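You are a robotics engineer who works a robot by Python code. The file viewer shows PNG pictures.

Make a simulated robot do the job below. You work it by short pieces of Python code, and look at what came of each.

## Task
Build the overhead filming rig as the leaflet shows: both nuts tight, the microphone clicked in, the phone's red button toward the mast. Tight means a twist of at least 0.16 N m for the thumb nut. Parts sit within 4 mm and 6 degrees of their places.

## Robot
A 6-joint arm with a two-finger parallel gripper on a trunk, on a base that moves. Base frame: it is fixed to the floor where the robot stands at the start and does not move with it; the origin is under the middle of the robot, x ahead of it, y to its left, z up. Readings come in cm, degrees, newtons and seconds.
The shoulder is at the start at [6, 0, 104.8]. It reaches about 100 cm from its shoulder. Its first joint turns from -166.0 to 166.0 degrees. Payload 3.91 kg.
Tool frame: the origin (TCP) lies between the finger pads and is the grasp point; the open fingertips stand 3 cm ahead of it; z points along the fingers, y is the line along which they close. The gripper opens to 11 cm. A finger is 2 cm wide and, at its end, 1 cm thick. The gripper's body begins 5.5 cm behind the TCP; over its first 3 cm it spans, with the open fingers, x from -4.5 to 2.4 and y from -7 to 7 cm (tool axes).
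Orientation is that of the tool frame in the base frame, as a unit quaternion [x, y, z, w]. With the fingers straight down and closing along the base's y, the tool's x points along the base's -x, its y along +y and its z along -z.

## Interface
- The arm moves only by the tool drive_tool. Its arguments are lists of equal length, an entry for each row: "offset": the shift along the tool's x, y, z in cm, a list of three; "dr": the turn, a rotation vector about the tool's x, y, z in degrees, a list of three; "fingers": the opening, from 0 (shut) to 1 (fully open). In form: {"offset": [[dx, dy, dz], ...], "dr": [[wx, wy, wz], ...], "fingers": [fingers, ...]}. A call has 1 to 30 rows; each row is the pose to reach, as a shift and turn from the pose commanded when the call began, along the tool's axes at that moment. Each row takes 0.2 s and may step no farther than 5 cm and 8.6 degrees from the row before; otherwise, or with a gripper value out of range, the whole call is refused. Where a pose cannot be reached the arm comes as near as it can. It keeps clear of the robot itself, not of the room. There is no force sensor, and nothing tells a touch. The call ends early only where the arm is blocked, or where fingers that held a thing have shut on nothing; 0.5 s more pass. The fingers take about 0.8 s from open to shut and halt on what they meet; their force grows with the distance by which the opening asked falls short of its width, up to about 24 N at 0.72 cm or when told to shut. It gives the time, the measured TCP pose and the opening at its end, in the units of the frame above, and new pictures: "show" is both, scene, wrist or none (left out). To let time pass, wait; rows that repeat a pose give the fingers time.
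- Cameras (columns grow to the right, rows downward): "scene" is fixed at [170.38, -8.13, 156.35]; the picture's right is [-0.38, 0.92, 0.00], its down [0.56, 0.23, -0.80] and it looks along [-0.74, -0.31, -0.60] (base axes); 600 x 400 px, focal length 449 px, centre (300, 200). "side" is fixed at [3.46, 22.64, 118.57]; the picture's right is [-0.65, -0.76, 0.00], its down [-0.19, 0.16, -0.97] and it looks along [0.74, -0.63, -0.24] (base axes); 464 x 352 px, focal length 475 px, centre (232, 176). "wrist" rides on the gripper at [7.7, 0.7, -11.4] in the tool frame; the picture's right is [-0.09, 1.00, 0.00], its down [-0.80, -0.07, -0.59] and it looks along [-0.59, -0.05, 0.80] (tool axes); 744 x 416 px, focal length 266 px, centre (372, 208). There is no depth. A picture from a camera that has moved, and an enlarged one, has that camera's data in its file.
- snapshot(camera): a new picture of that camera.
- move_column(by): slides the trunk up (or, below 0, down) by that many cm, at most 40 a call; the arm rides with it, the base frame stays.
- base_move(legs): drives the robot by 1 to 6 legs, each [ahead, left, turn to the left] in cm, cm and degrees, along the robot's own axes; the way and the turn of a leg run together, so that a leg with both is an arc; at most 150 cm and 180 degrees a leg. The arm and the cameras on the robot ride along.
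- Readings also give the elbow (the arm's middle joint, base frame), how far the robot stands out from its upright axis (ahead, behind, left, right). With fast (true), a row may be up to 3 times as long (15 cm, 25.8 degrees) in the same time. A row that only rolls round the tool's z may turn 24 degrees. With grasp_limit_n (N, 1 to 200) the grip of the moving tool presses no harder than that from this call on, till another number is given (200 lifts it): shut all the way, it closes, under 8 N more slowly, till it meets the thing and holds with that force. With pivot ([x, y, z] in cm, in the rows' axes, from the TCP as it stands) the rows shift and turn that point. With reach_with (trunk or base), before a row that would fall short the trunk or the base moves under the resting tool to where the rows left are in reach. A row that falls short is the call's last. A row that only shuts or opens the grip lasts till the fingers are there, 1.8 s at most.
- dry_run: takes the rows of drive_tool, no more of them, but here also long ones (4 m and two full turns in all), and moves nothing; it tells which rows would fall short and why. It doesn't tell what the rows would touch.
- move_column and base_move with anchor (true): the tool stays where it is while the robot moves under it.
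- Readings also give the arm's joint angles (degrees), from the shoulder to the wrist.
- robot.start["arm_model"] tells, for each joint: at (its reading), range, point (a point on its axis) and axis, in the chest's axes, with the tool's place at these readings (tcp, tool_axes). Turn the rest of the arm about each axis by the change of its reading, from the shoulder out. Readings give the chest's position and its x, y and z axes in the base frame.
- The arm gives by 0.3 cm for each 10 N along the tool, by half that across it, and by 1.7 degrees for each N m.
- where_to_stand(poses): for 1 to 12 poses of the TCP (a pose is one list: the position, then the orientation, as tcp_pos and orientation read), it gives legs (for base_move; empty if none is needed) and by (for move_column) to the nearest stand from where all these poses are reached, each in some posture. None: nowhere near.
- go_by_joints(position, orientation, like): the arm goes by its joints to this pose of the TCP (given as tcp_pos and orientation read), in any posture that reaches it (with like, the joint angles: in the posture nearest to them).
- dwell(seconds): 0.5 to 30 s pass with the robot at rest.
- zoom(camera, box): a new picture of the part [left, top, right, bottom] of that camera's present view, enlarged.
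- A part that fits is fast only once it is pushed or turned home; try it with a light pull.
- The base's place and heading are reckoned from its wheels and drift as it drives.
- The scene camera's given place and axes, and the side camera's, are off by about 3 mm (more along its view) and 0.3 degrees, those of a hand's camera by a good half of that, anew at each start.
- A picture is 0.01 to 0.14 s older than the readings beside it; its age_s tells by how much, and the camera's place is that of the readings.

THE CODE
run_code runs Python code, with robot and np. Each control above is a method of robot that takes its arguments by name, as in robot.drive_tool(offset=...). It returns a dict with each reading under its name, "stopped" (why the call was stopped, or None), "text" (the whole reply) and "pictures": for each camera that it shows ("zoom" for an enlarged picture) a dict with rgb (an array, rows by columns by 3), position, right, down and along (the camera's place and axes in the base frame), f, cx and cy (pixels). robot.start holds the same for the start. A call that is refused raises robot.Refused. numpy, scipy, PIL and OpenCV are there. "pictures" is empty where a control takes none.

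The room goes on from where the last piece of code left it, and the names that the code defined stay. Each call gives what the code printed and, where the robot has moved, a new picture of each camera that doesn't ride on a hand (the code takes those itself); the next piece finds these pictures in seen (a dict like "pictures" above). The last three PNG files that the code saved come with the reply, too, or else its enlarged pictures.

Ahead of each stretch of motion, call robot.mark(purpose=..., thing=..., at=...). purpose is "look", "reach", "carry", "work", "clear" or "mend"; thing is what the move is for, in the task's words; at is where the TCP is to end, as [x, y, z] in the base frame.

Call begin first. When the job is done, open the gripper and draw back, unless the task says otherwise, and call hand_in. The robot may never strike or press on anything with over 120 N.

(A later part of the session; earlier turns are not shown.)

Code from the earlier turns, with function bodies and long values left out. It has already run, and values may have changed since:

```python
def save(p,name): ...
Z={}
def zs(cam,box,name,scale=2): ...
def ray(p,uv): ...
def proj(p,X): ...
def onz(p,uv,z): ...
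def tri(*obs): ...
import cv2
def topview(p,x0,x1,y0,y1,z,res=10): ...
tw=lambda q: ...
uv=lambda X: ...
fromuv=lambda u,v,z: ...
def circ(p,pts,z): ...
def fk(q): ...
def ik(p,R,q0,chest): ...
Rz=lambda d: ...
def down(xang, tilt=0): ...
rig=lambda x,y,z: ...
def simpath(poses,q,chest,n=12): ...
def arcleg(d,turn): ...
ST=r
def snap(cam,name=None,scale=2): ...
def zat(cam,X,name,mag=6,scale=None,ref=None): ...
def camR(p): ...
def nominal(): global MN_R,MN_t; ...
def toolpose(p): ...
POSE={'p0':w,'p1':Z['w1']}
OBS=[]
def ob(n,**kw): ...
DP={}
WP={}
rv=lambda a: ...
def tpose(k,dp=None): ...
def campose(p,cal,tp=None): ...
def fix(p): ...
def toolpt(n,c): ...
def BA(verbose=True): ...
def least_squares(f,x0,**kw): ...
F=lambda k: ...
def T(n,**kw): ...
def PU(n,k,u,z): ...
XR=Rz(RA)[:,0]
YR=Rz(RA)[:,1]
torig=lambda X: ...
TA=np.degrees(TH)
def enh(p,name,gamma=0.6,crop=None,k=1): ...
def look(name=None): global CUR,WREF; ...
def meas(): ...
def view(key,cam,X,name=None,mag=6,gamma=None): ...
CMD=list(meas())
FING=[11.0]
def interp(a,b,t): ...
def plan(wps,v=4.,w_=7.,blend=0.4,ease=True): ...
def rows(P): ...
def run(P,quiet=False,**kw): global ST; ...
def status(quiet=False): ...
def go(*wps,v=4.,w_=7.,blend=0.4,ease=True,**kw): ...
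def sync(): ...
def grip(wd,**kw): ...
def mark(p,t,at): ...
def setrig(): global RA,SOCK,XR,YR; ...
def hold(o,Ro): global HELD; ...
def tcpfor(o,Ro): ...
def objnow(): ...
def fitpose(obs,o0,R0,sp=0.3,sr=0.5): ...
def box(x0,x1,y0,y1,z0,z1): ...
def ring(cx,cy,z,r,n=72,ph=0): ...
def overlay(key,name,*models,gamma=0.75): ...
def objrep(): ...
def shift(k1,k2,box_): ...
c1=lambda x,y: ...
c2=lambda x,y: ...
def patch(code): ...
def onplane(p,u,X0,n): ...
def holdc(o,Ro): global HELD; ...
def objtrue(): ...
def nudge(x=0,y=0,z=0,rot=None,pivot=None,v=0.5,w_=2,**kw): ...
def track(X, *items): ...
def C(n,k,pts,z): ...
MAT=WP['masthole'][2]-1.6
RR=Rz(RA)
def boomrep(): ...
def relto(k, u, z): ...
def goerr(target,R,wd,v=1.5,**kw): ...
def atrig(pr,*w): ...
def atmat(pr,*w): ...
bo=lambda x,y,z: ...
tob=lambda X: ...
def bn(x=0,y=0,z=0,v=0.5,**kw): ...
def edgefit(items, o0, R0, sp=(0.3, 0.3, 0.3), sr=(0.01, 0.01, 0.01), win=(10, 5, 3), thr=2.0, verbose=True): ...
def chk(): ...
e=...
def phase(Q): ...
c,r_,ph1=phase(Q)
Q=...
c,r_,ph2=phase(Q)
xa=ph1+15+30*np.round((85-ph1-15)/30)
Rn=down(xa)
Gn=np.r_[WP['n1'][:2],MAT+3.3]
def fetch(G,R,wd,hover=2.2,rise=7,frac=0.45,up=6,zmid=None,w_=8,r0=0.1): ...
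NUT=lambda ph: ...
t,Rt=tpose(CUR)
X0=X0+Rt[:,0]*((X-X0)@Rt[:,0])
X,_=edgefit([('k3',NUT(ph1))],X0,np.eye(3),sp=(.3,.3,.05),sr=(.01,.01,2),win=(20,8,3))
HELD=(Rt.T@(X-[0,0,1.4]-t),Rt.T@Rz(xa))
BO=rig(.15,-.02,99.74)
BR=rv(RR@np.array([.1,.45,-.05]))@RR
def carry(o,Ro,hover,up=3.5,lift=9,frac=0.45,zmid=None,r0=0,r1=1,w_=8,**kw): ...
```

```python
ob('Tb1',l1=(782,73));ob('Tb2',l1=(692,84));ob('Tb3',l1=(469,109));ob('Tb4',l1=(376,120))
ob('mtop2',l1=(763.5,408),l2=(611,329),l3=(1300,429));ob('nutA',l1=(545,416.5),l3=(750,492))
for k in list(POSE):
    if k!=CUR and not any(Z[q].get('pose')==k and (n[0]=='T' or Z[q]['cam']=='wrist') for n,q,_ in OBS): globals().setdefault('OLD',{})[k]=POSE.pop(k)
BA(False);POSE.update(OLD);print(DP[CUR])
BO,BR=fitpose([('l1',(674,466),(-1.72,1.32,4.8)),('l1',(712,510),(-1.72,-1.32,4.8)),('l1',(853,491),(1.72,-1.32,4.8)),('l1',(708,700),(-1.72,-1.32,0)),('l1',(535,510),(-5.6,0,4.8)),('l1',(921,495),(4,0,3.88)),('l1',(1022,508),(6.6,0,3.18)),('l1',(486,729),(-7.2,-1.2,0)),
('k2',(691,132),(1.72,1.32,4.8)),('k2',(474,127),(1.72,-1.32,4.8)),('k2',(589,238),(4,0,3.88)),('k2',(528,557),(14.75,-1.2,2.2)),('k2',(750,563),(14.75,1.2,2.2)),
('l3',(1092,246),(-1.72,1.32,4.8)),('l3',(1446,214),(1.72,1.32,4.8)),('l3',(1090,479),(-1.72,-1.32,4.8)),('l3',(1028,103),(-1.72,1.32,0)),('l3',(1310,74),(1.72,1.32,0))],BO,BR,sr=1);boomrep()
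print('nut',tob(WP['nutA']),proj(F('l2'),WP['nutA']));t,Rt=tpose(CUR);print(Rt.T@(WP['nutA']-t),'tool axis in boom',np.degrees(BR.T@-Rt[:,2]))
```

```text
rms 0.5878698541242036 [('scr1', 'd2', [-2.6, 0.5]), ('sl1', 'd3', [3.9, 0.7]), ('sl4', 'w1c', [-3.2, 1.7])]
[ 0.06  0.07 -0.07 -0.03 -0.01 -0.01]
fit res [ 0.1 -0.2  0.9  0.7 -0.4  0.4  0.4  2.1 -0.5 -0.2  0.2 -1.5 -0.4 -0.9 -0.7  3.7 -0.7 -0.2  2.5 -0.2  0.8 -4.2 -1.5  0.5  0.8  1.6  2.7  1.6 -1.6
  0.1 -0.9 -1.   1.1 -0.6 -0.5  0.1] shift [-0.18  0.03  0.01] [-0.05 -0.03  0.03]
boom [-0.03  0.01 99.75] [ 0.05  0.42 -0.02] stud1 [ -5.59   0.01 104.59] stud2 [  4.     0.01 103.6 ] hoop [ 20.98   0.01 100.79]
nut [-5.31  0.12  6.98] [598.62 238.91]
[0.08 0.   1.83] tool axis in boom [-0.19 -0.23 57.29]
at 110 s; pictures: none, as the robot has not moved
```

```python
X=WP['nutA'].copy();Cz=CMD[0][2]
def chk():
    look();view('l4','scene',rig(-4,0,107),'a.png');view('l5','side',rig(-5.4,0,104))
    d=track(X,('l1','l4',(445,345,655,455)),('l2','l5',(520,90,690,170)));e=tob(X+RR@d);print('nut top',e,'cmd dz %.2f'%(CMD[0][2]-Cz),'rig',shift('l1','l4',(710,400,850,520)));return e
bn(-.29,-.11,-.6);e=chk()
if np.hypot(e[0]+5.6,e[1])<0.09:
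    bn(0,0,5.85-e[2],v=0.3);e=chk()
```

```text
t 111.0 ('rig', array([ -5.64,  -0.02, 107.87])) err [-0.13 -0.02  0.17] rot [-0.5  -0.08 -0.1 ] w 2.63 q [   8.   30.   87.    0.   62. -156.] trunk 109.78 ["joints allow a turn about the tool's z of: [320.0, -10.0]"]
   l4 [-10.75  32.71] 0.99
   l5 [-16.96  49.13] 0.98
  moved [-0.313, -0.168, -0.696] res [ 0.21  0.89  0.25 -0.48]
nut top [-5.62 -0.05  6.28] cmd dz -0.60 rig (array([0.57, 0.02], dtype=float32), 0.99)
t 112.2 ('rig', array([ -5.65,  -0.23, 107.69])) err [-0.13 -0.23  0.42] rot [-0.35  0.19 -0.1 ] w 2.63 q [   8.   30.   87.    0.   62. -156.] trunk 109.78 ["joints allow a turn about the tool's z of: [320.0, -10.0]"]
   l4 [-10.62  42.45] 0.99
   l5 [-23.98  64.34] 0.99
  moved [-0.335, -0.247, -0.902] res [ 0.28  1.21  0.34 -0.66]
nut top [-5.64 -0.13  6.07] cmd dz -1.03 rig (array([-1.19, -0.54], dtype=float32), 1.0)
at 112 s; pictures: scene, side, a.png
```

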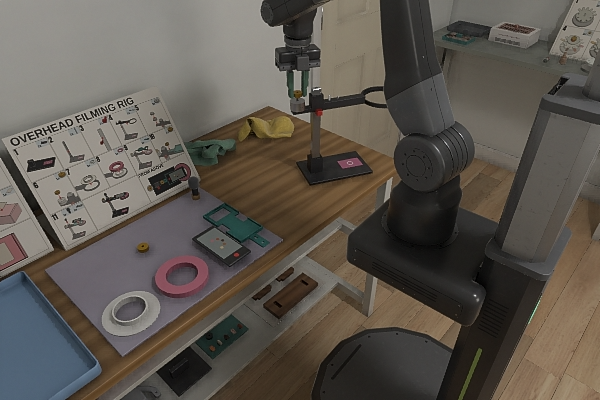

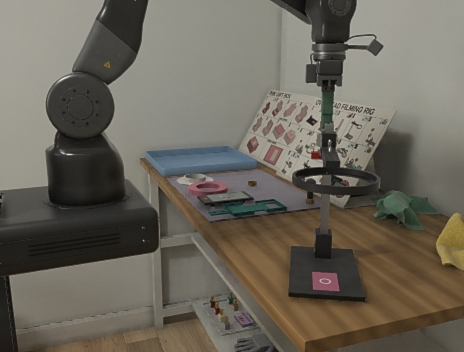

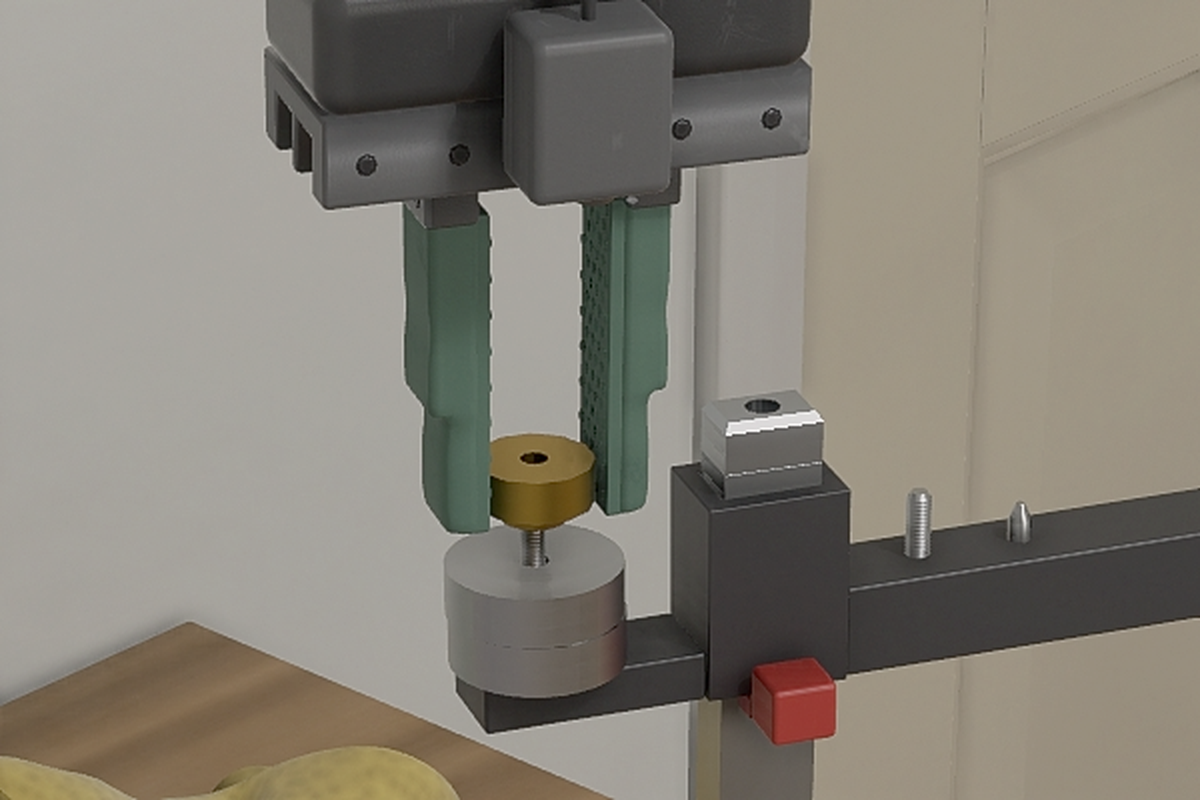

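```python
print(shift('l2','l5',(555,345,665,500)),shift('l2','l5',(400,560,490,680)),shift('l1','l4',(445,600,640,735)))
view('l6','wrist',bo(-5.6,0,5),'b.png',mag=3);enh(Z['l5'],'a.png',.75)
```

```text
(array([ 2.84, -1.33], dtype=float32), 1.0) (array([2.43, 6.03], dtype=float32), 0.98) (array([-0.24,  3.26], dtype=float32), 0.99)
at 112 s; pictures: b.png, a.png
```

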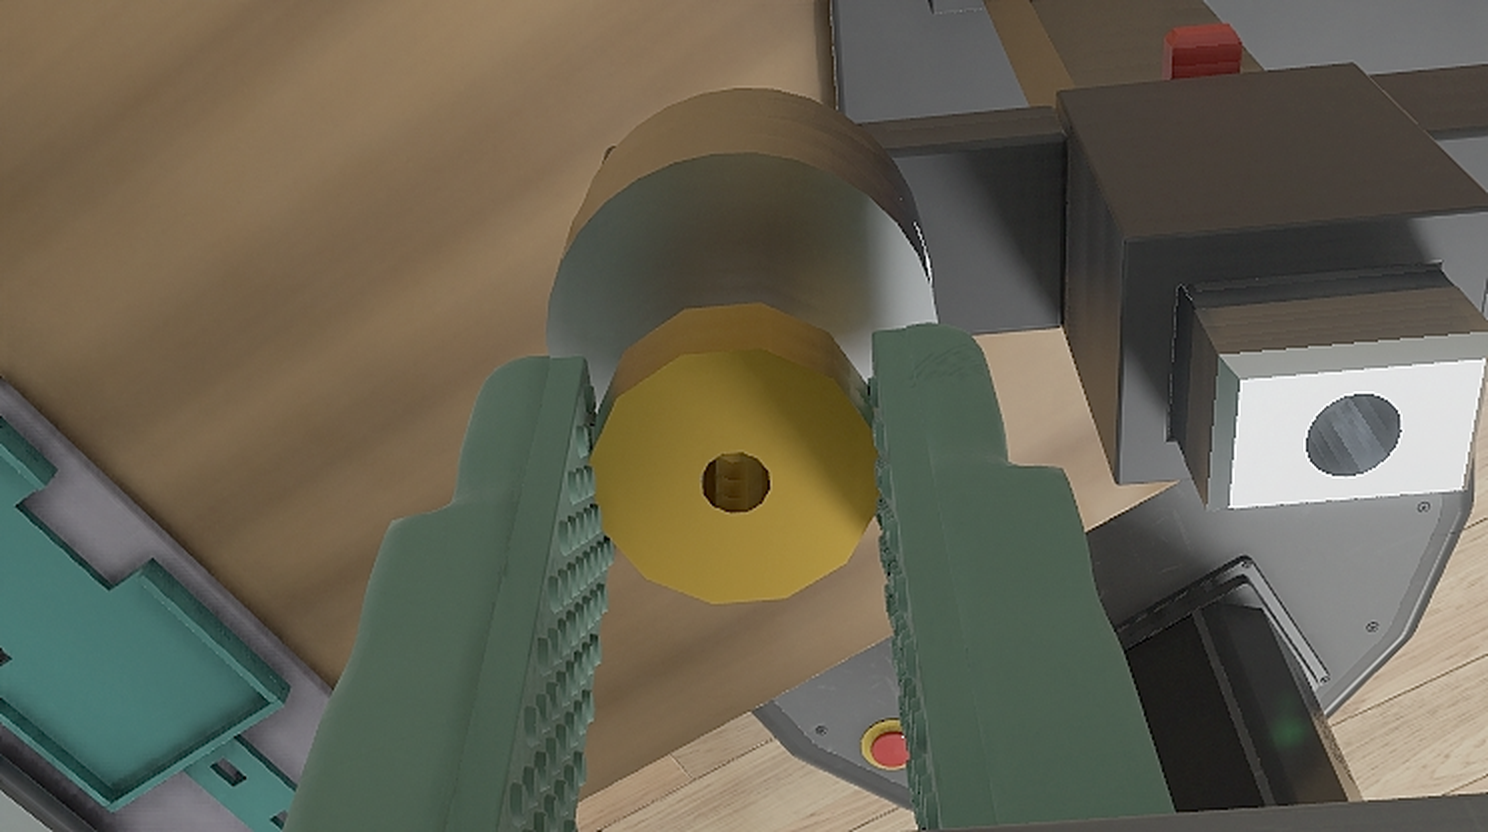

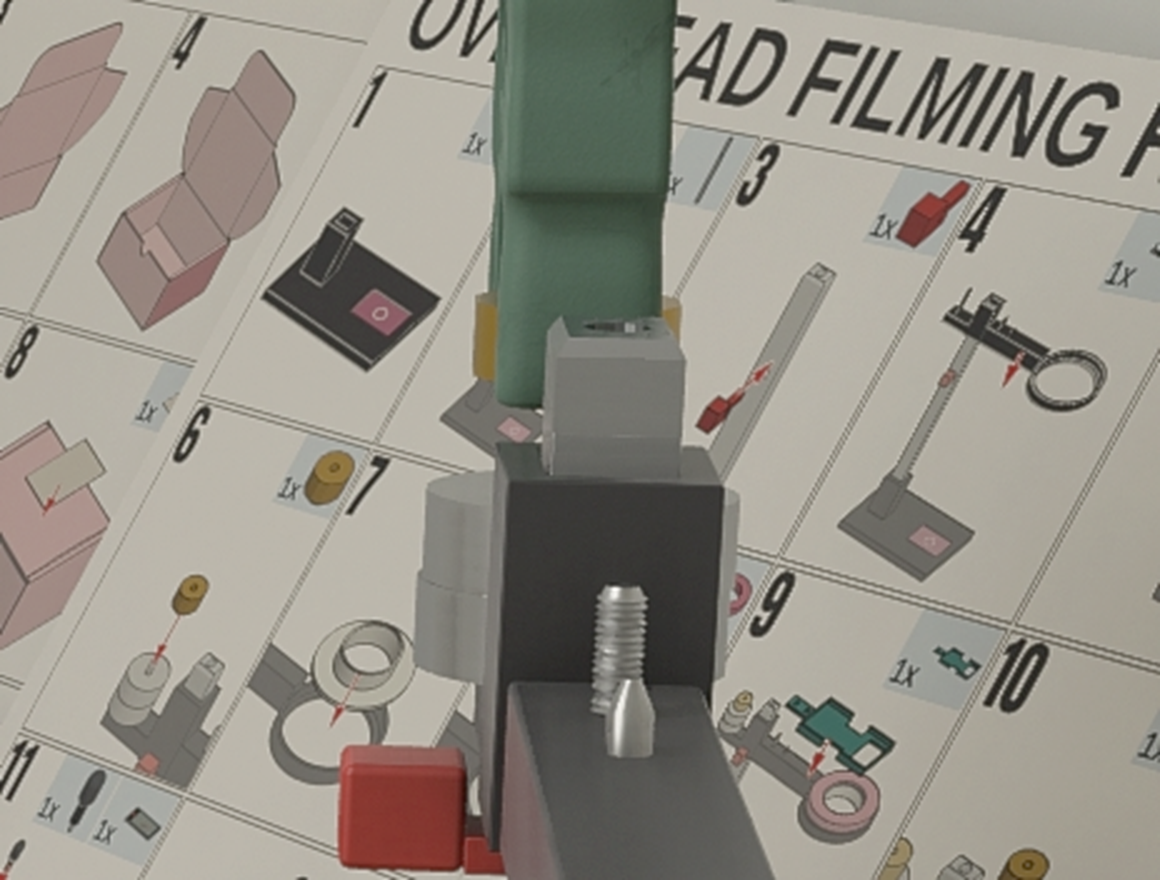

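```python
def chk():
    look();view('l4','scene',rig(-4,0,107),'a.png');view('l5','side',rig(-5.4,0,104))
    d=track(X,('l1','l4',(445,345,655,455)),('l2','l5',(520,90,690,170)));e=tob(X+RR@d)
    d2=track(bo(-5.6,0,2),('l1','l4',(445,600,640,735)),('l2','l5',(400,560,490,680)))
    print('nut top rel',e-d2,'cmd dz %.2f'%(CMD[0][2]-Cz));return e-d2
bn(.02,.13,.12);e=chk()
```

```text
t 112.8 ('rig', array([ -5.49,  -0.18, 107.72])) err [ 0.01 -0.32  0.33] rot [-0.33  0.07 -0.12] w 2.63 q [   8.   31.   87.    0.   62. -156.] trunk 109.77 ["joints allow a turn about the tool's z of: [320.0, -10.0]"]
   l4 [-9.19 40.46] 0.99
   l5 [-19.86  62.88] 0.99
  moved [-0.285, -0.198, -0.877] res [ 0.24  1.02  0.28 -0.55]
   l4 [0.68 1.7 ] 0.99
   l5 [5.48 5.72] 0.97
  moved [0.039, 0.074, -0.073] res [-0.1  -0.35 -0.11  0.19]
nut top rel [-5.63 -0.16  6.17] cmd dz -0.91
at 113 s; pictures: scene, side, a.png
```

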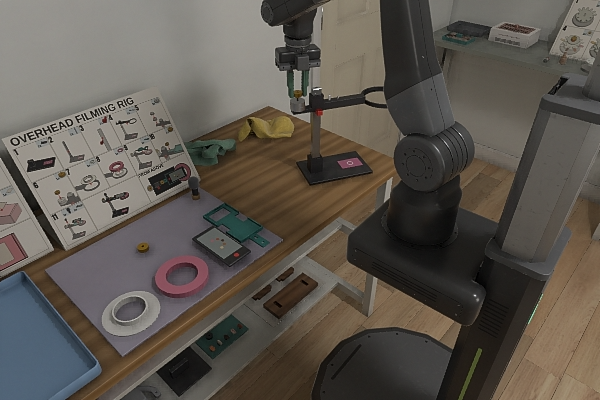

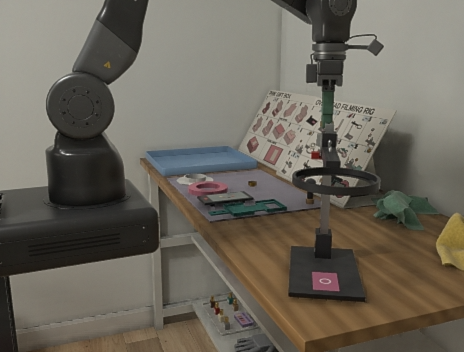

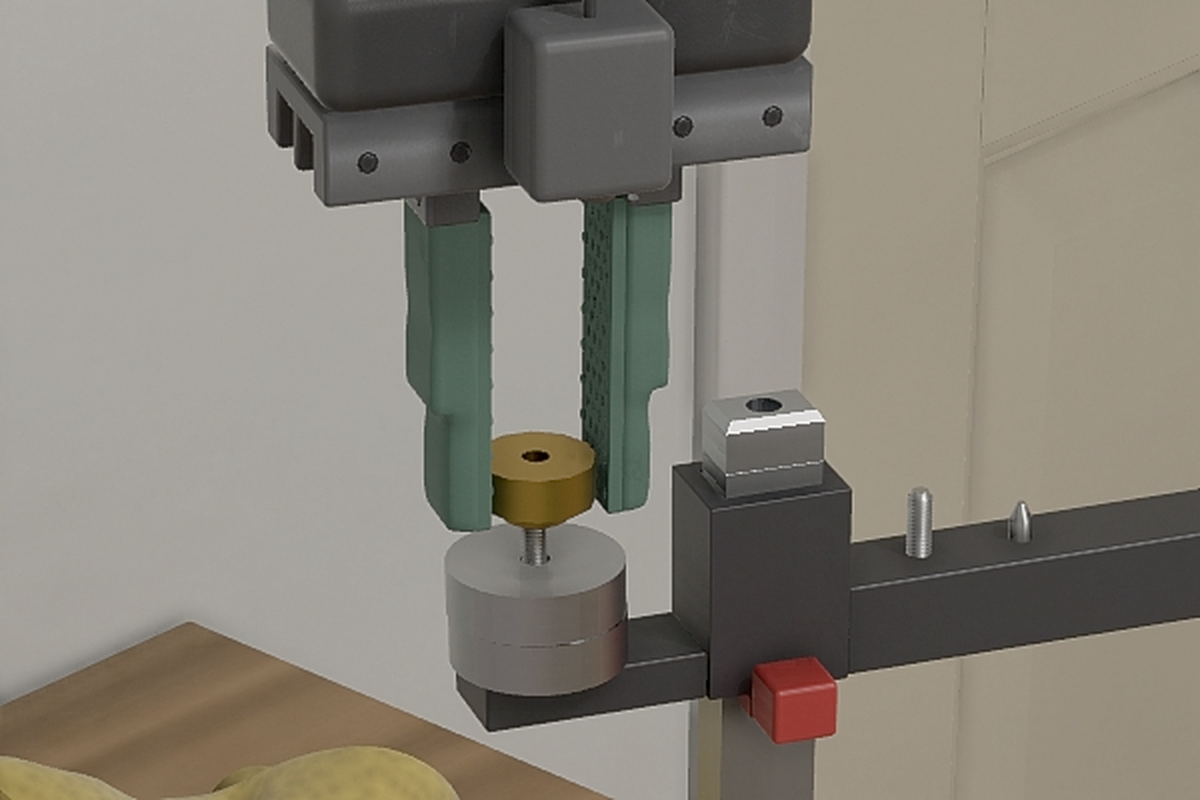

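```python
mark('mend','thumb nut',CMD[0])
bn(0,0,.25);e=chk()
```

```text
t 113.7 ('rig', array([ -5.61,  -0.06, 107.7 ])) err [-0.12 -0.19  0.06] rot [-0.38 -0.07 -0.09] w 2.63 q [   8.   31.   87.    0.   62. -156.] trunk 109.77 ["joints allow a turn about the tool's z of: [320.0, -10.0]"]
   l4 [-11.63  33.09] 1.0
   l5 [-11.67  53.09] 0.99
  moved [-0.307, -0.094, -0.744] res [ 0.29  1.25  0.35 -0.68]
   l4 [1.06 1.25] 1.0
   l5 [-0.39  1.74] 0.98
  moved [0.021, -0.007, -0.023] res [-0.1  -0.35 -0.11  0.19]
nut top rel [-5.63  0.03  6.25] cmd dz -0.66
at 114 s; pictures: scene, side, a.png
```

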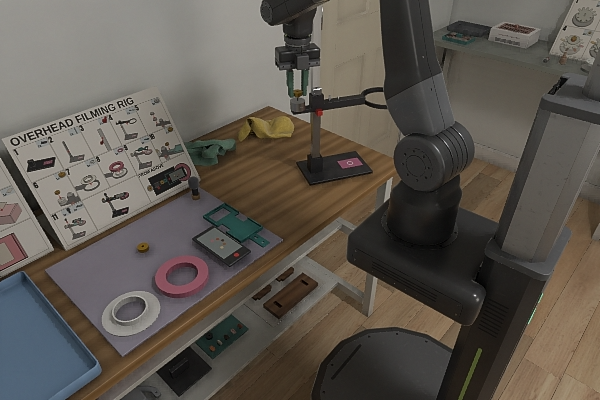

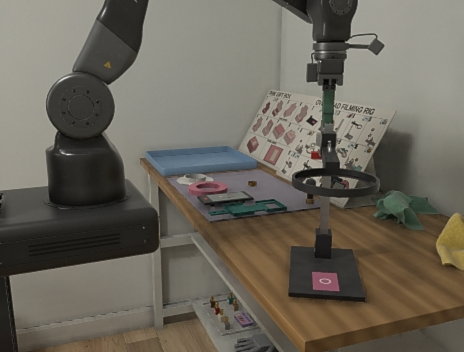

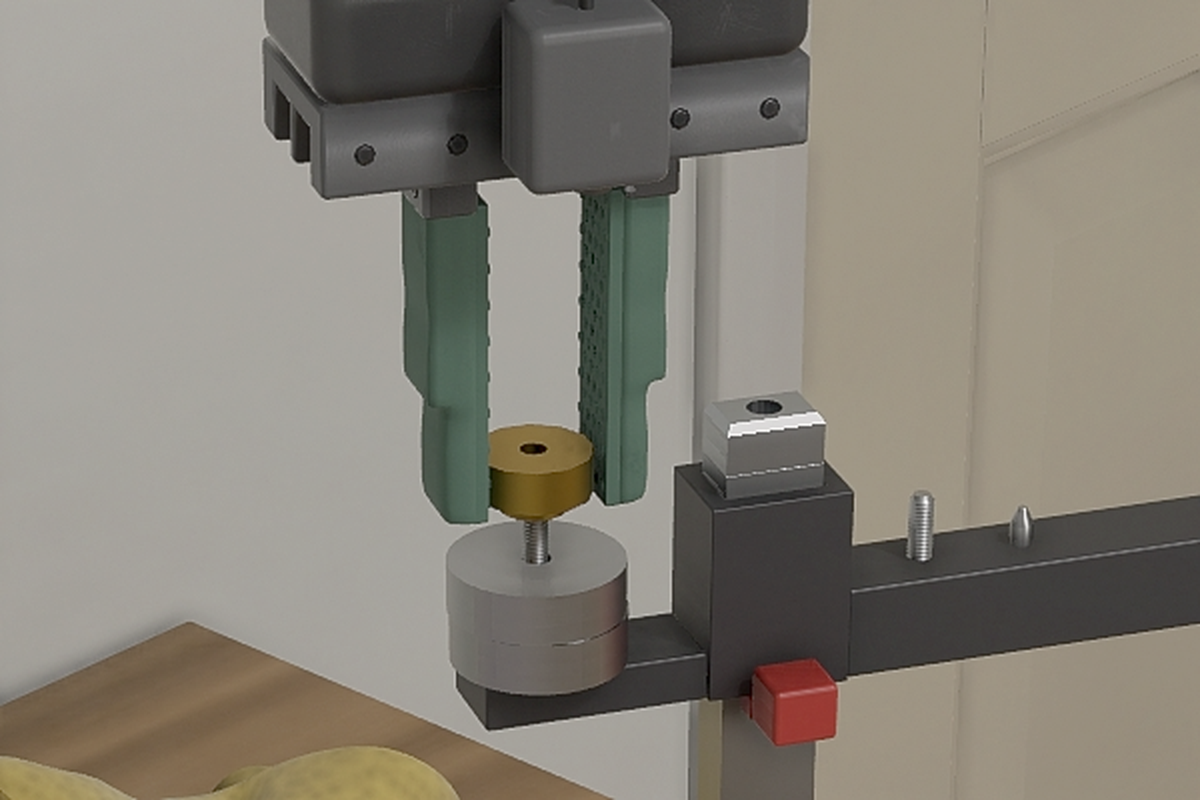

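```python
mark('carry','thumb nut',CMD[0]-[0,0,.5])
bn(.02,0,-.45,v=0.3);e=chk()
if e[2]<5.95:
    bn(0,0,-.35,v=0.3);e=chk()
```

```text
t 114.8 ('rig', array([ -5.45,  -0.12, 107.53])) err [ 0.02 -0.26  0.34] rot [-0.45  0.05 -0.24] w 2.63 q [   8.   31.   87.    0.   61. -156.] trunk 109.78 ["joints allow a turn about the tool's z of: [320.0, -10.0]"]
   l4 [-6.46 51.38] 1.0
   l5 [-17.57  84.9 ] 0.98
  moved [-0.208, -0.157, -1.163] res [ 0.21  0.89  0.25 -0.49]
   l4 [1.13 0.68] 0.99
   l5 [-0.31  1.12] 0.99
  moved [0.024, -0.006, -0.013] res [-0.06 -0.21 -0.07  0.11]
nut top rel [-5.53 -0.04  5.83] cmd dz -1.11
t 115.7 ('rig', array([ -5.43,   0.02, 107.02])) err [ 0.05 -0.12  0.18] rot [-0.45  0.04 -0.11] w 2.63 q [   8.   31.   88.    0.   61. -156.] trunk 109.77 ["joints allow a turn about the tool's z of: [320.0, -10.0]"]
   l4 [-8.86 66.99] 0.99
   l5 [-19.56 113.57] 0.99
  moved [-0.263, -0.158, -1.549] res [ 0.39  1.68  0.46 -0.92]
   l4 [1.16 0.1 ] 0.99
   l5 [-1.39 -1.02] 0.99
  moved [0.019, -0.022, 0.014] res [-0.11 -0.38 -0.12  0.2 ]
nut top rel [-5.58 -0.02  5.41] cmd dz -1.46
at 116 s; pictures: scene, side, a.png
```

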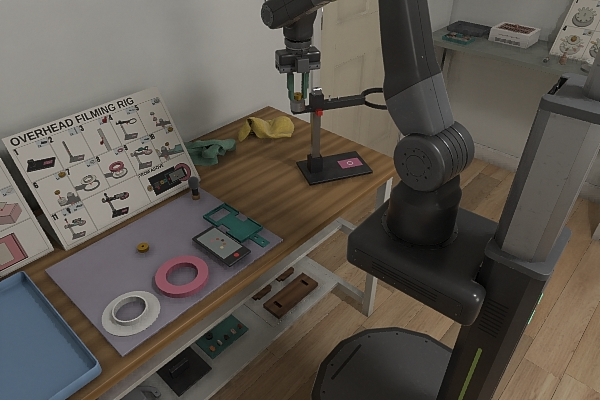

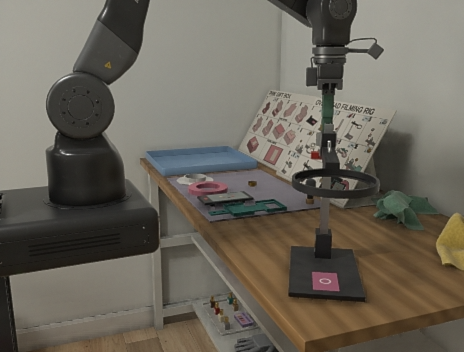

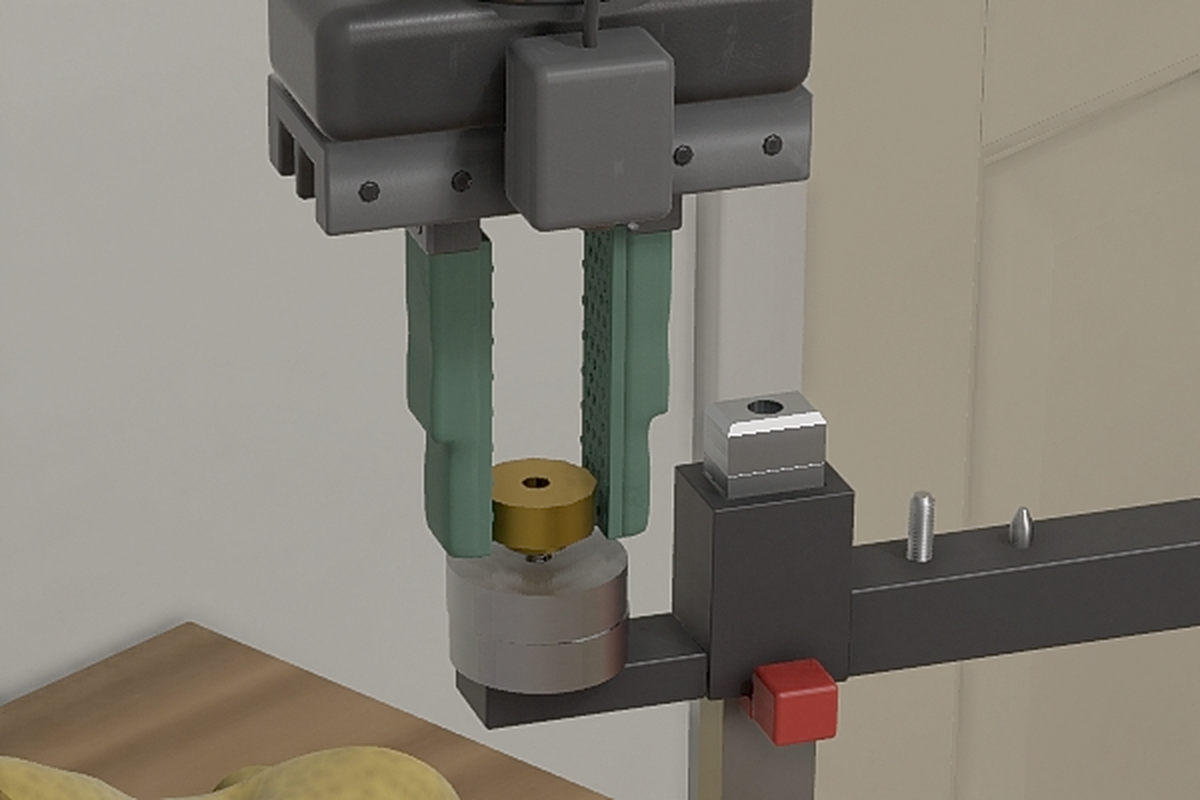

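```python
bn(0,0,-.4,v=0.3);e=chk()
```

```text
t 116.3 ('rig', array([ -5.56,  -0.1 , 106.94])) err [-0.08 -0.24  0.5 ] rot [-0.32 -0.25 -0.18] w 2.63 q [   8.   31.   88.   -0.   61. -156.] trunk 109.8 ["joints allow a turn about the tool's z of: [320.0, -10.0]"]
   l4 [-9.91 69.58] 1.0
   l5 [-18.25 119.45] 0.98
  moved [-0.279, -0.134, -1.627] res [ 0.47  2.03  0.56 -1.11]
   l4 [1.73 2.1 ] 0.99
   l5 [0.12 3.89] 0.99
  moved [0.04, 0.001, -0.05] res [-0.11 -0.38 -0.12  0.2 ]
nut top rel [-5.62 -0.02  5.4 ] cmd dz -1.86
at 116 s; pictures: scene, side, a.png
```

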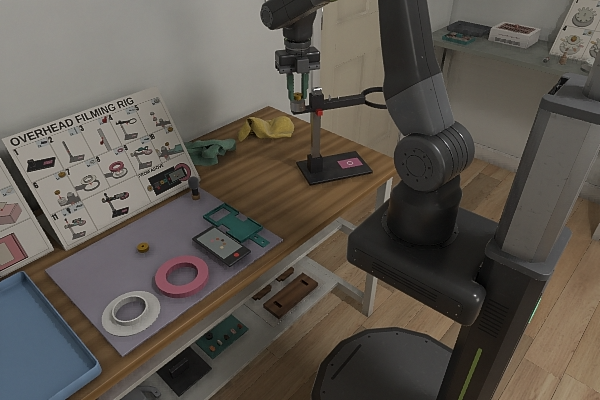

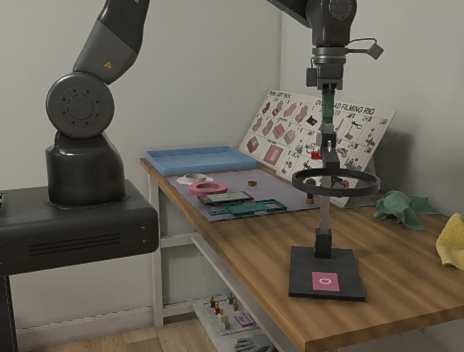

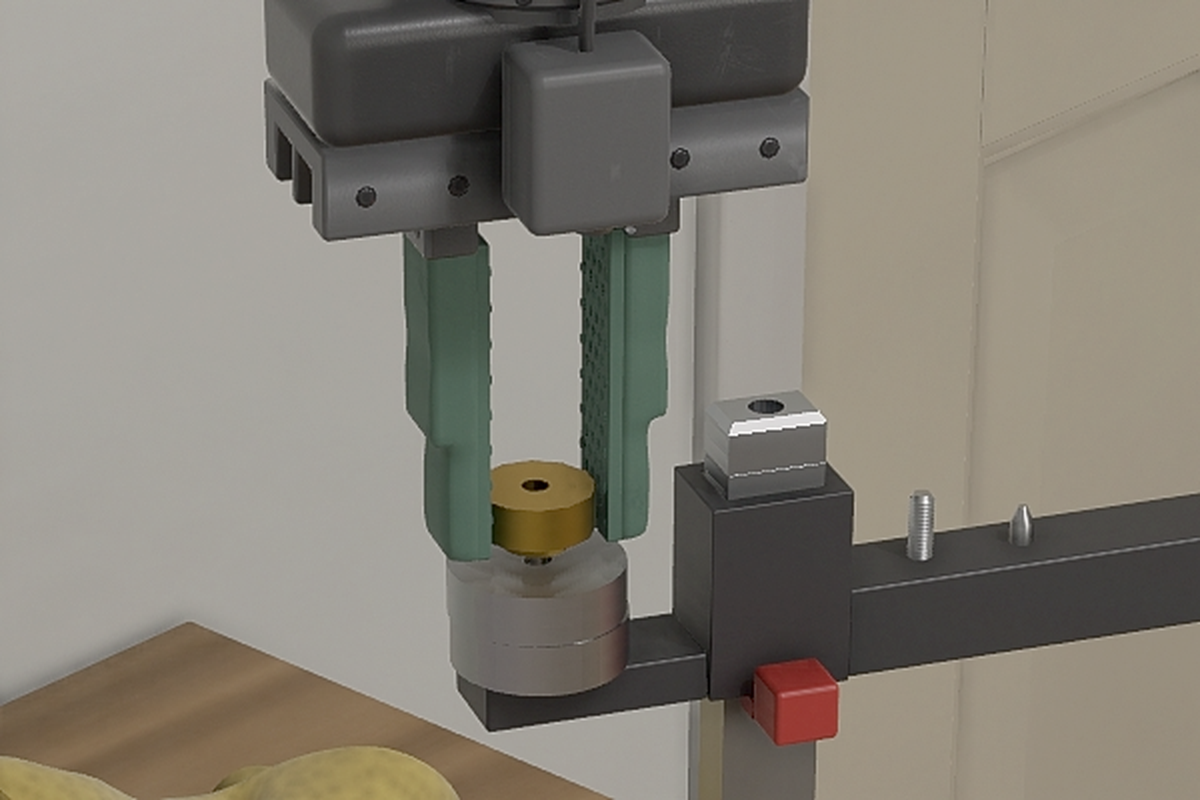

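```python
def roll(deg,feed=0.,step=18.,piv=(0,0,0),wd=None,**kw):
    n=int(np.ceil(abs(deg)/step))+(1 if abs(deg)>step else 0);wt=np.ones(n)
    if n>2: wt[0]=wt[-1]=.5
    P=[];piv=np.array(piv,float)
    for s in np.cumsum(wt)/wt.sum():
        Q=Rz(deg*s);P.append((CMD[0]+CMD[1]@(piv-Q@piv+[0,0,feed*s]),CMD[1]@Q,FING[0] if wd is None else wd))
    try: return run(P,**kw)
    except robot.Refused as ex:
        print('refused:',str(ex)[:150]);return run(P,fast=True,**kw)
mark('work','thumb nut',CMD[0]-[0,0,.2])
Z['l7']=Z['l4'];Z['l8']=Z['l5']
def nutchk():
    look();view('l4','scene',rig(-4,0,107),'a.png');view('l5','side',rig(-5.4,0,104));view('l6','wrist',bo(-5.6,0,5),'b.png',mag=3)
    d2=track(bo(-5.6,0,2),('l1','l4',(445,620,640,735)),('l2','l5',(400,560,490,680)))
    print('hole',shift('l7','l4',(515,472,556,498)))
roll(180,piv=(.07,0,0));nutchk()
```

```text
t 118.9 ('rig', array([ -5.61,  -0.02, 106.9 ])) err [-0.13 -0.3   0.46] rot [-0.02 -0.12  0.3 ] w 2.63 q [ 8. 31. 88.  0. 60. 24.] trunk 109.78 ["joints allow a turn about the tool's z of: [140.0, -190.0]"]
   l4 [2.25 2.31] 0.99
   l5 [-1.49  3.24] 0.97
  moved [0.044, -0.022, -0.042] res [-0.15 -0.53 -0.16  0.28]
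hole (array([0.03, 1.71], dtype=float32), 0.99)
at 119 s; pictures: scene, side, a.png, b.png
```

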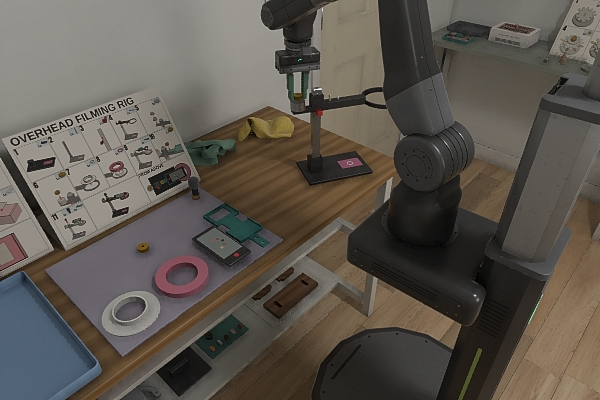

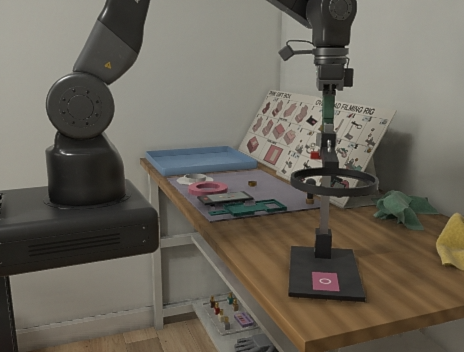

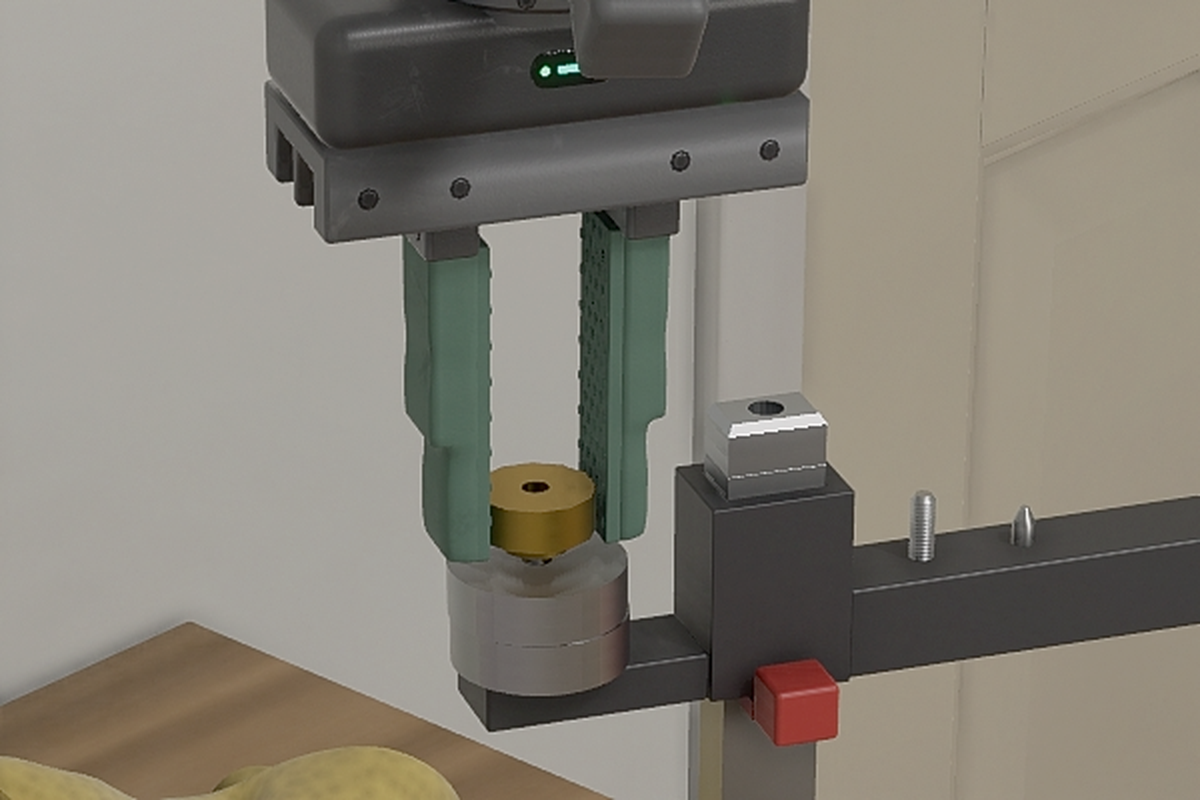

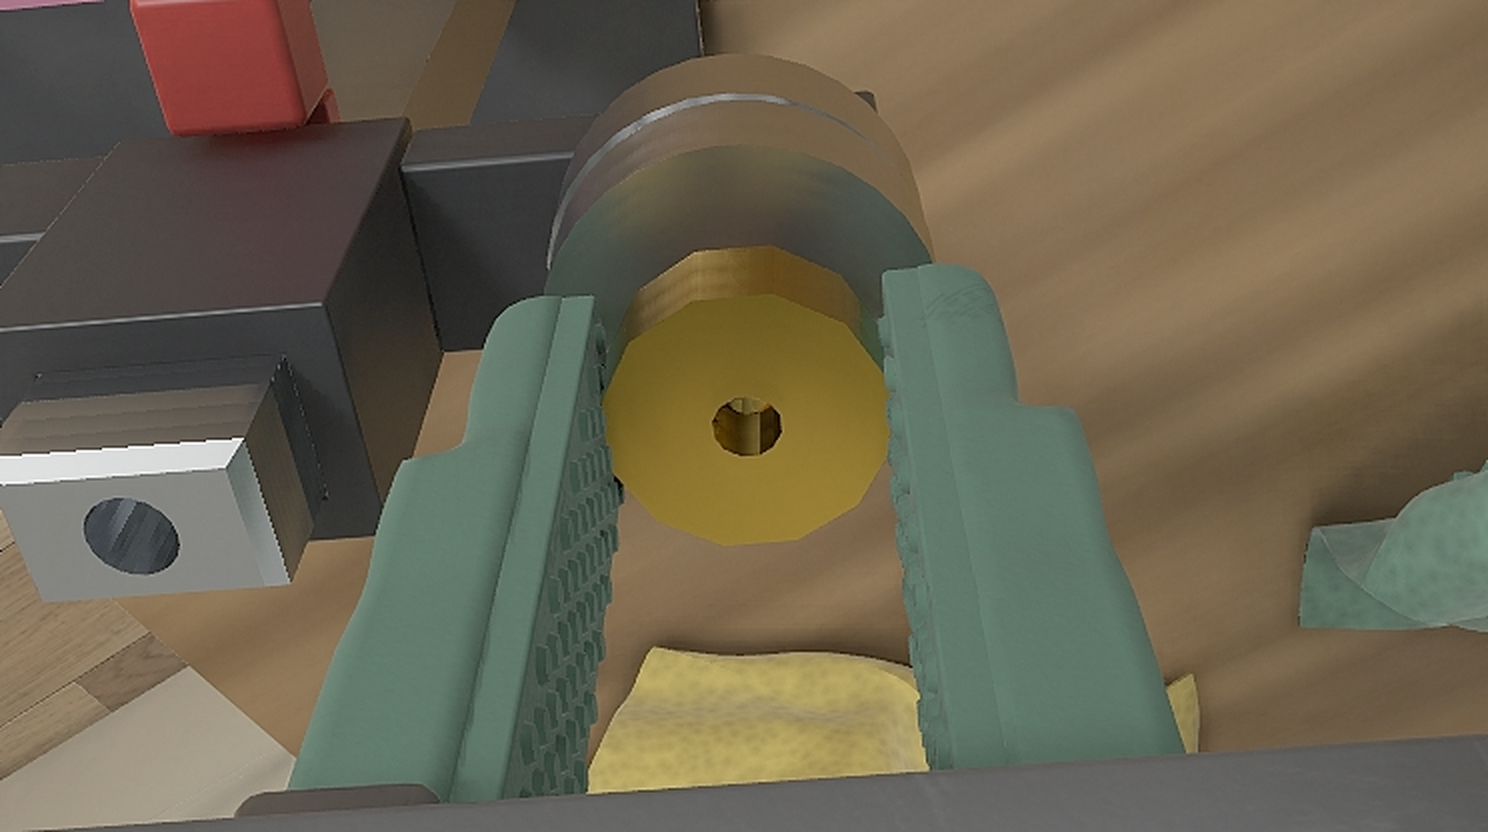

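```python
roll(140,feed=-.2,step=22,piv=(.07,0,0));TURN=320
def back(deg,op=3.5,dxy=np.zeros(3),lim=10):
    grip(op,quiet=True)
    n=int(np.ceil(abs(deg)/23.5))+1;wt=np.ones(n);wt[0]=wt[-1]=.5
    run([(CMD[0]+dxy*s,CMD[1]@Rz(-deg*s),op) for s in np.cumsum(wt)/wt.sum()])
    grip(0,grasp_limit_n=lim)
back(330,dxy=CMD[1]@np.array([.07,0,0]))
roll(330,feed=.09,step=22);TURN+=330
nutchk()
```

```text
t 120.8 ('rig', array([ -5.68,  -0.15, 107.  ])) err [-0.24 -0.3   0.36] rot [-0.05 -0.15 -0.07] w 2.63 q [  8.  31.  88.   0.  60. 164.] trunk 109.77 ["joints allow a turn about the tool's z of: [0.0, -330.0]"]
t 125.3 ('rig', array([ -5.66,  -0.16, 106.88])) err [-0.18 -0.36  0.24] rot [-0.24  0.19  0.02] w 3.54 q [   8.   31.   88.    0.   60. -166.] trunk 109.78 ["joints allow a turn about the tool's z of: [330.0, 0.0]"]
t 126.4 ('rig', array([ -5.61,  -0.09, 106.82])) err [-0.13 -0.29  0.18] rot [-0.35  0.07  0.12] w 2.68 q [   8.   31.   88.    0.   60. -166.] trunk 109.78 ["joints allow a turn about the tool's z of: [330.0, 0.0]"]
t 130.0 ('rig', array([ -5.65,  -0.06, 106.82])) err [-0.17 -0.26  0.27] rot [-0.23 -0.29 -0.2 ] w 2.68 q [  8.  32.  88.  -0.  60. 164.] trunk 109.78 ["joints allow a turn about the tool's z of: [0.0, -330.0]"]
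   l4 [-4.06  1.02] 0.99
   l5 [ -16.12 -436.43] 0.85
  moved [-1.513, -1.01, 4.592] res [ -44.74 -156.12  -47.55   83.33]
hole (array([225.37, -78.43], dtype=float32), 0.77)
at 130 s; pictures: scene, side, a.png, b.png
```

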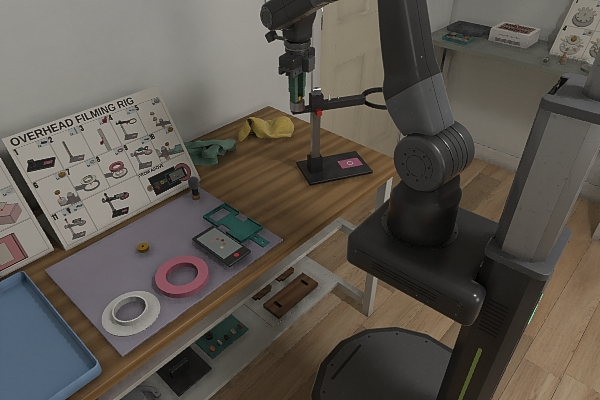

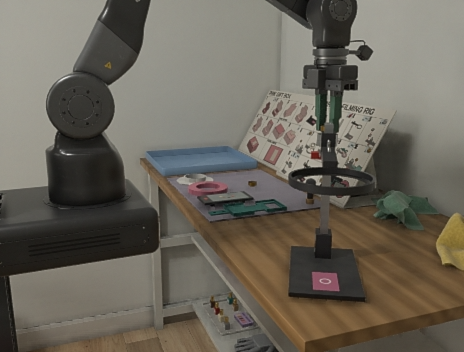

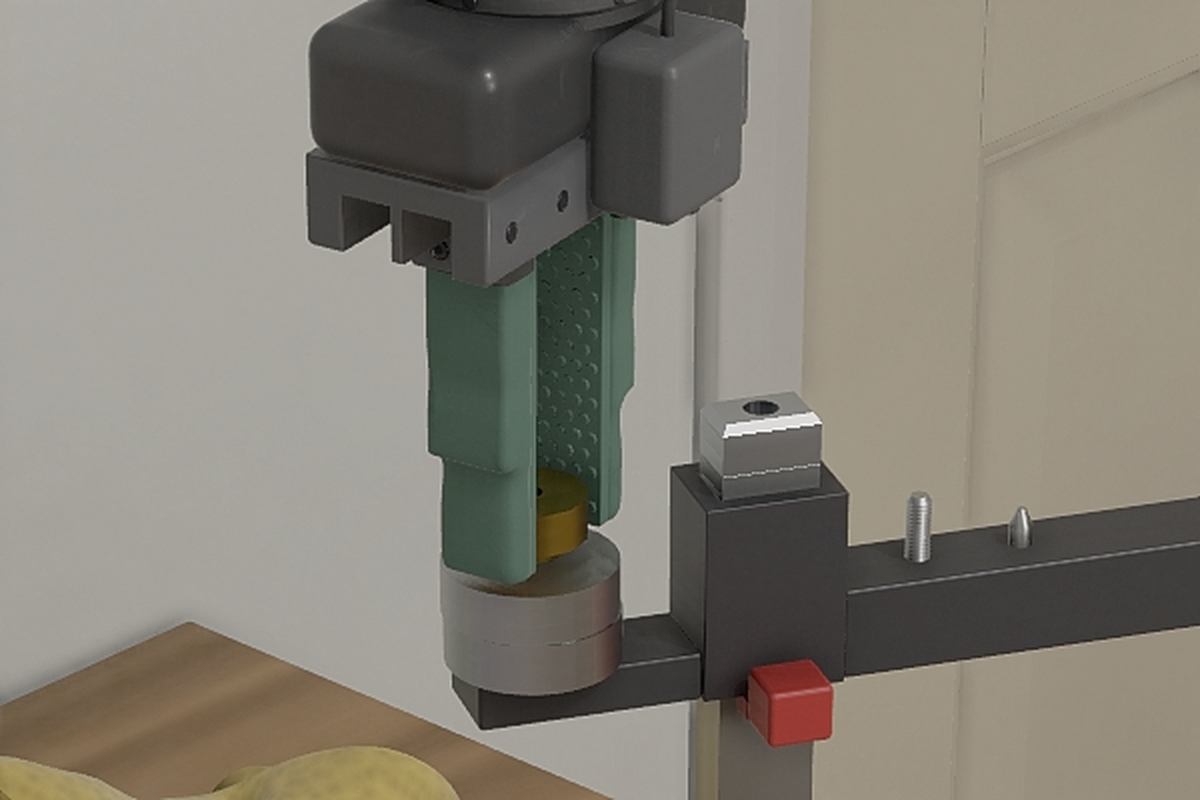

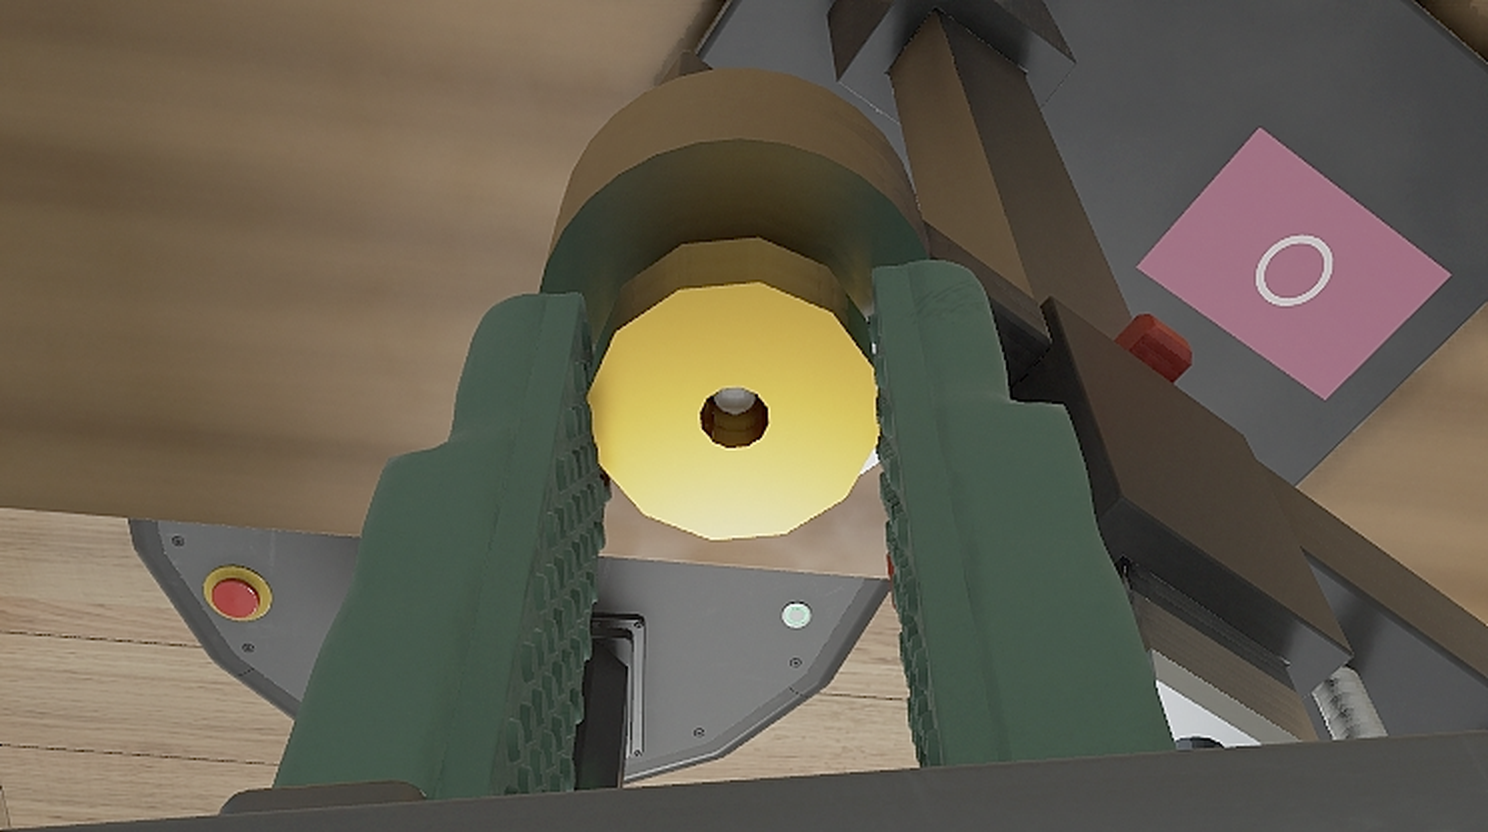

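```python
def shift(k1,k2,box_,rad=None):
    s=Z[k1]['sc'];x0,y0,x1,y1=[int(b/s) for b in box_]
    g=lambda k: cv2.GaussianBlur(cv2.cvtColor(Z[k]['rgb'],cv2.COLOR_RGB2GRAY).astype(np.float32),(0,0),0.8)
    a,b=g(k1),g(k2);m=np.pad(cv2.matchTemplate(b,a[y0:y1,x0:x1],cv2.TM_CCOEFF_NORMED),1,constant_values=-1);mm=m.copy()
    if rad:
        yy,xx=np.mgrid[:m.shape[0],:m.shape[1]];mm[np.hypot(xx-1-x0-(Z[k2]['cx']-Z[k1]['cx']),yy-1-y0-(Z[k2]['cy']-Z[k1]['cy']))>rad/s]=-1
    _,c,_,(x,y)=cv2.minMaxLoc(mm)
    sub=lambda l,c_,r: 0.5*(l-r)/(l-2*c_+r)
    dx=x-1+sub(m[y,x-1],m[y,x],m[y,x+1])-x0-(Z[k2]['cx']-Z[k1]['cx']);dy=y-1+sub(m[y-1,x],m[y,x],m[y+1,x])-y0-(Z[k2]['cy']-Z[k1]['cy'])
    return np.array([dx*s,dy*s],float),round(c,2)
def nuth():
    view('l4','scene',rig(-4,0,107),'a.png');a=shift('l7','l4',(515,472,556,498),40);b=shift('l7','l4',(450,660,700,740),30)
    print('TURN',TURN,'advance cm %.3f'%((a[0][1]-b[0][1])/40),a,b,'free',shift('l1','l4',(450,660,700,740),30))
back(330,dxy=.08*XR+.04*YR);nuth();roll(330,feed=.09,step=22);TURN+=330
back(330);nuth();roll(330,feed=.09,step=22);TURN+=330
back(330);nuth()
look();view('l6','wrist',bo(-5.6,0,5),'b.png',mag=3);
```

```text
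t 134.3 ('rig', array([ -5.51,  -0.09, 106.67])) err [-0.11 -0.33  0.12] rot [-0.15 -0.06  0.37] w 3.46 q [   8.   31.   88.    0.   60. -166.] trunk 109.78 ["joints allow a turn about the tool's z of: [330.0, 0.0]"]
t 135.2 ('rig', array([ -5.43,   0.  , 106.67])) err [-0.03 -0.24  0.12] rot [-0.37 -0.05 -0.09] w 2.67 q [   8.   32.   88.    0.   60. -166.] trunk 109.78 ["joints allow a turn about the tool's z of: [330.0, 0.0]"]
TURN 650 advance cm 0.165 (array([0.39, 2.09]), 1.0) (array([-0.23, -4.5 ]), 0.99) free (array([ 1.45, -2.56]), 0.99)
t 138.8 ('rig', array([ -5.64,   0.06, 106.59])) err [-0.24 -0.18  0.13] rot [-0.24  0.14 -0.19] w 2.67 q [  8.  32.  88.   0.  60. 164.] trunk 109.78 ["joints allow a turn about the tool's z of: [0.0, -330.0]"]
t 143.6 ('rig', array([ -5.5 ,  -0.  , 106.77])) err [-0.1  -0.25  0.31] rot [-0.21  0.25  0.16] w 3.67 q [   8.   31.   88.    0.   60. -167.] trunk 109.78 ["joints allow a turn about the tool's z of: [330.0, 0.0]"]
t 144.7 ('rig', array([ -5.63,   0.  , 106.74])) err [-0.22 -0.25  0.28] rot [-0.5   0.28  0.25] w 2.67 q [   8.   32.   88.    0.   60. -167.] trunk 109.77 ["joints allow a turn about the tool's z of: [330.0, 0.0]"]
TURN 980 advance cm 0.260 (array([0.08, 7.12]), 0.97) (array([-0.23, -3.27]), 0.99) free (array([ 0.9 , -1.16]), 0.99)
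t 148.3 ('rig', array([ -5.56,   0.13, 106.57])) err [-0.16 -0.12  0.2 ] rot [-0.02 -0.07 -0.29] w 2.67 q [  8.  32.  88.   0.  60. 164.] trunk 109.78 ["joints allow a turn about the tool's z of: [0.0, -330.0]"]
t 152.9 ('rig', array([ -5.53,   0.04, 106.64])) err [-0.13 -0.21  0.27] rot [-0.37  0.12  0.17] w 3.48 q [   8.   32.   88.    0.   60. -167.] trunk 109.78 ["joints allow a turn about the tool's z of: [330.0, 0.0]"]
t 154.2 ('rig', array([ -5.49,  -0.01, 106.61])) err [-0.09 -0.26  0.24] rot [-0.47  0.1   0.19] w 2.68 q [   8.   32.   88.    0.   60. -167.] trunk 109.78 ["joints allow a turn about the tool's z of: [330.0, 0.0]"]
TURN 1310 advance cm 0.355 (array([ 2.19, 10.21]), 0.99) (array([ 1.56, -3.98]), 0.99) free (array([ 3.39, -2.03]), 0.99)
at 154 s; pictures: scene, side, a.png, b.png
```

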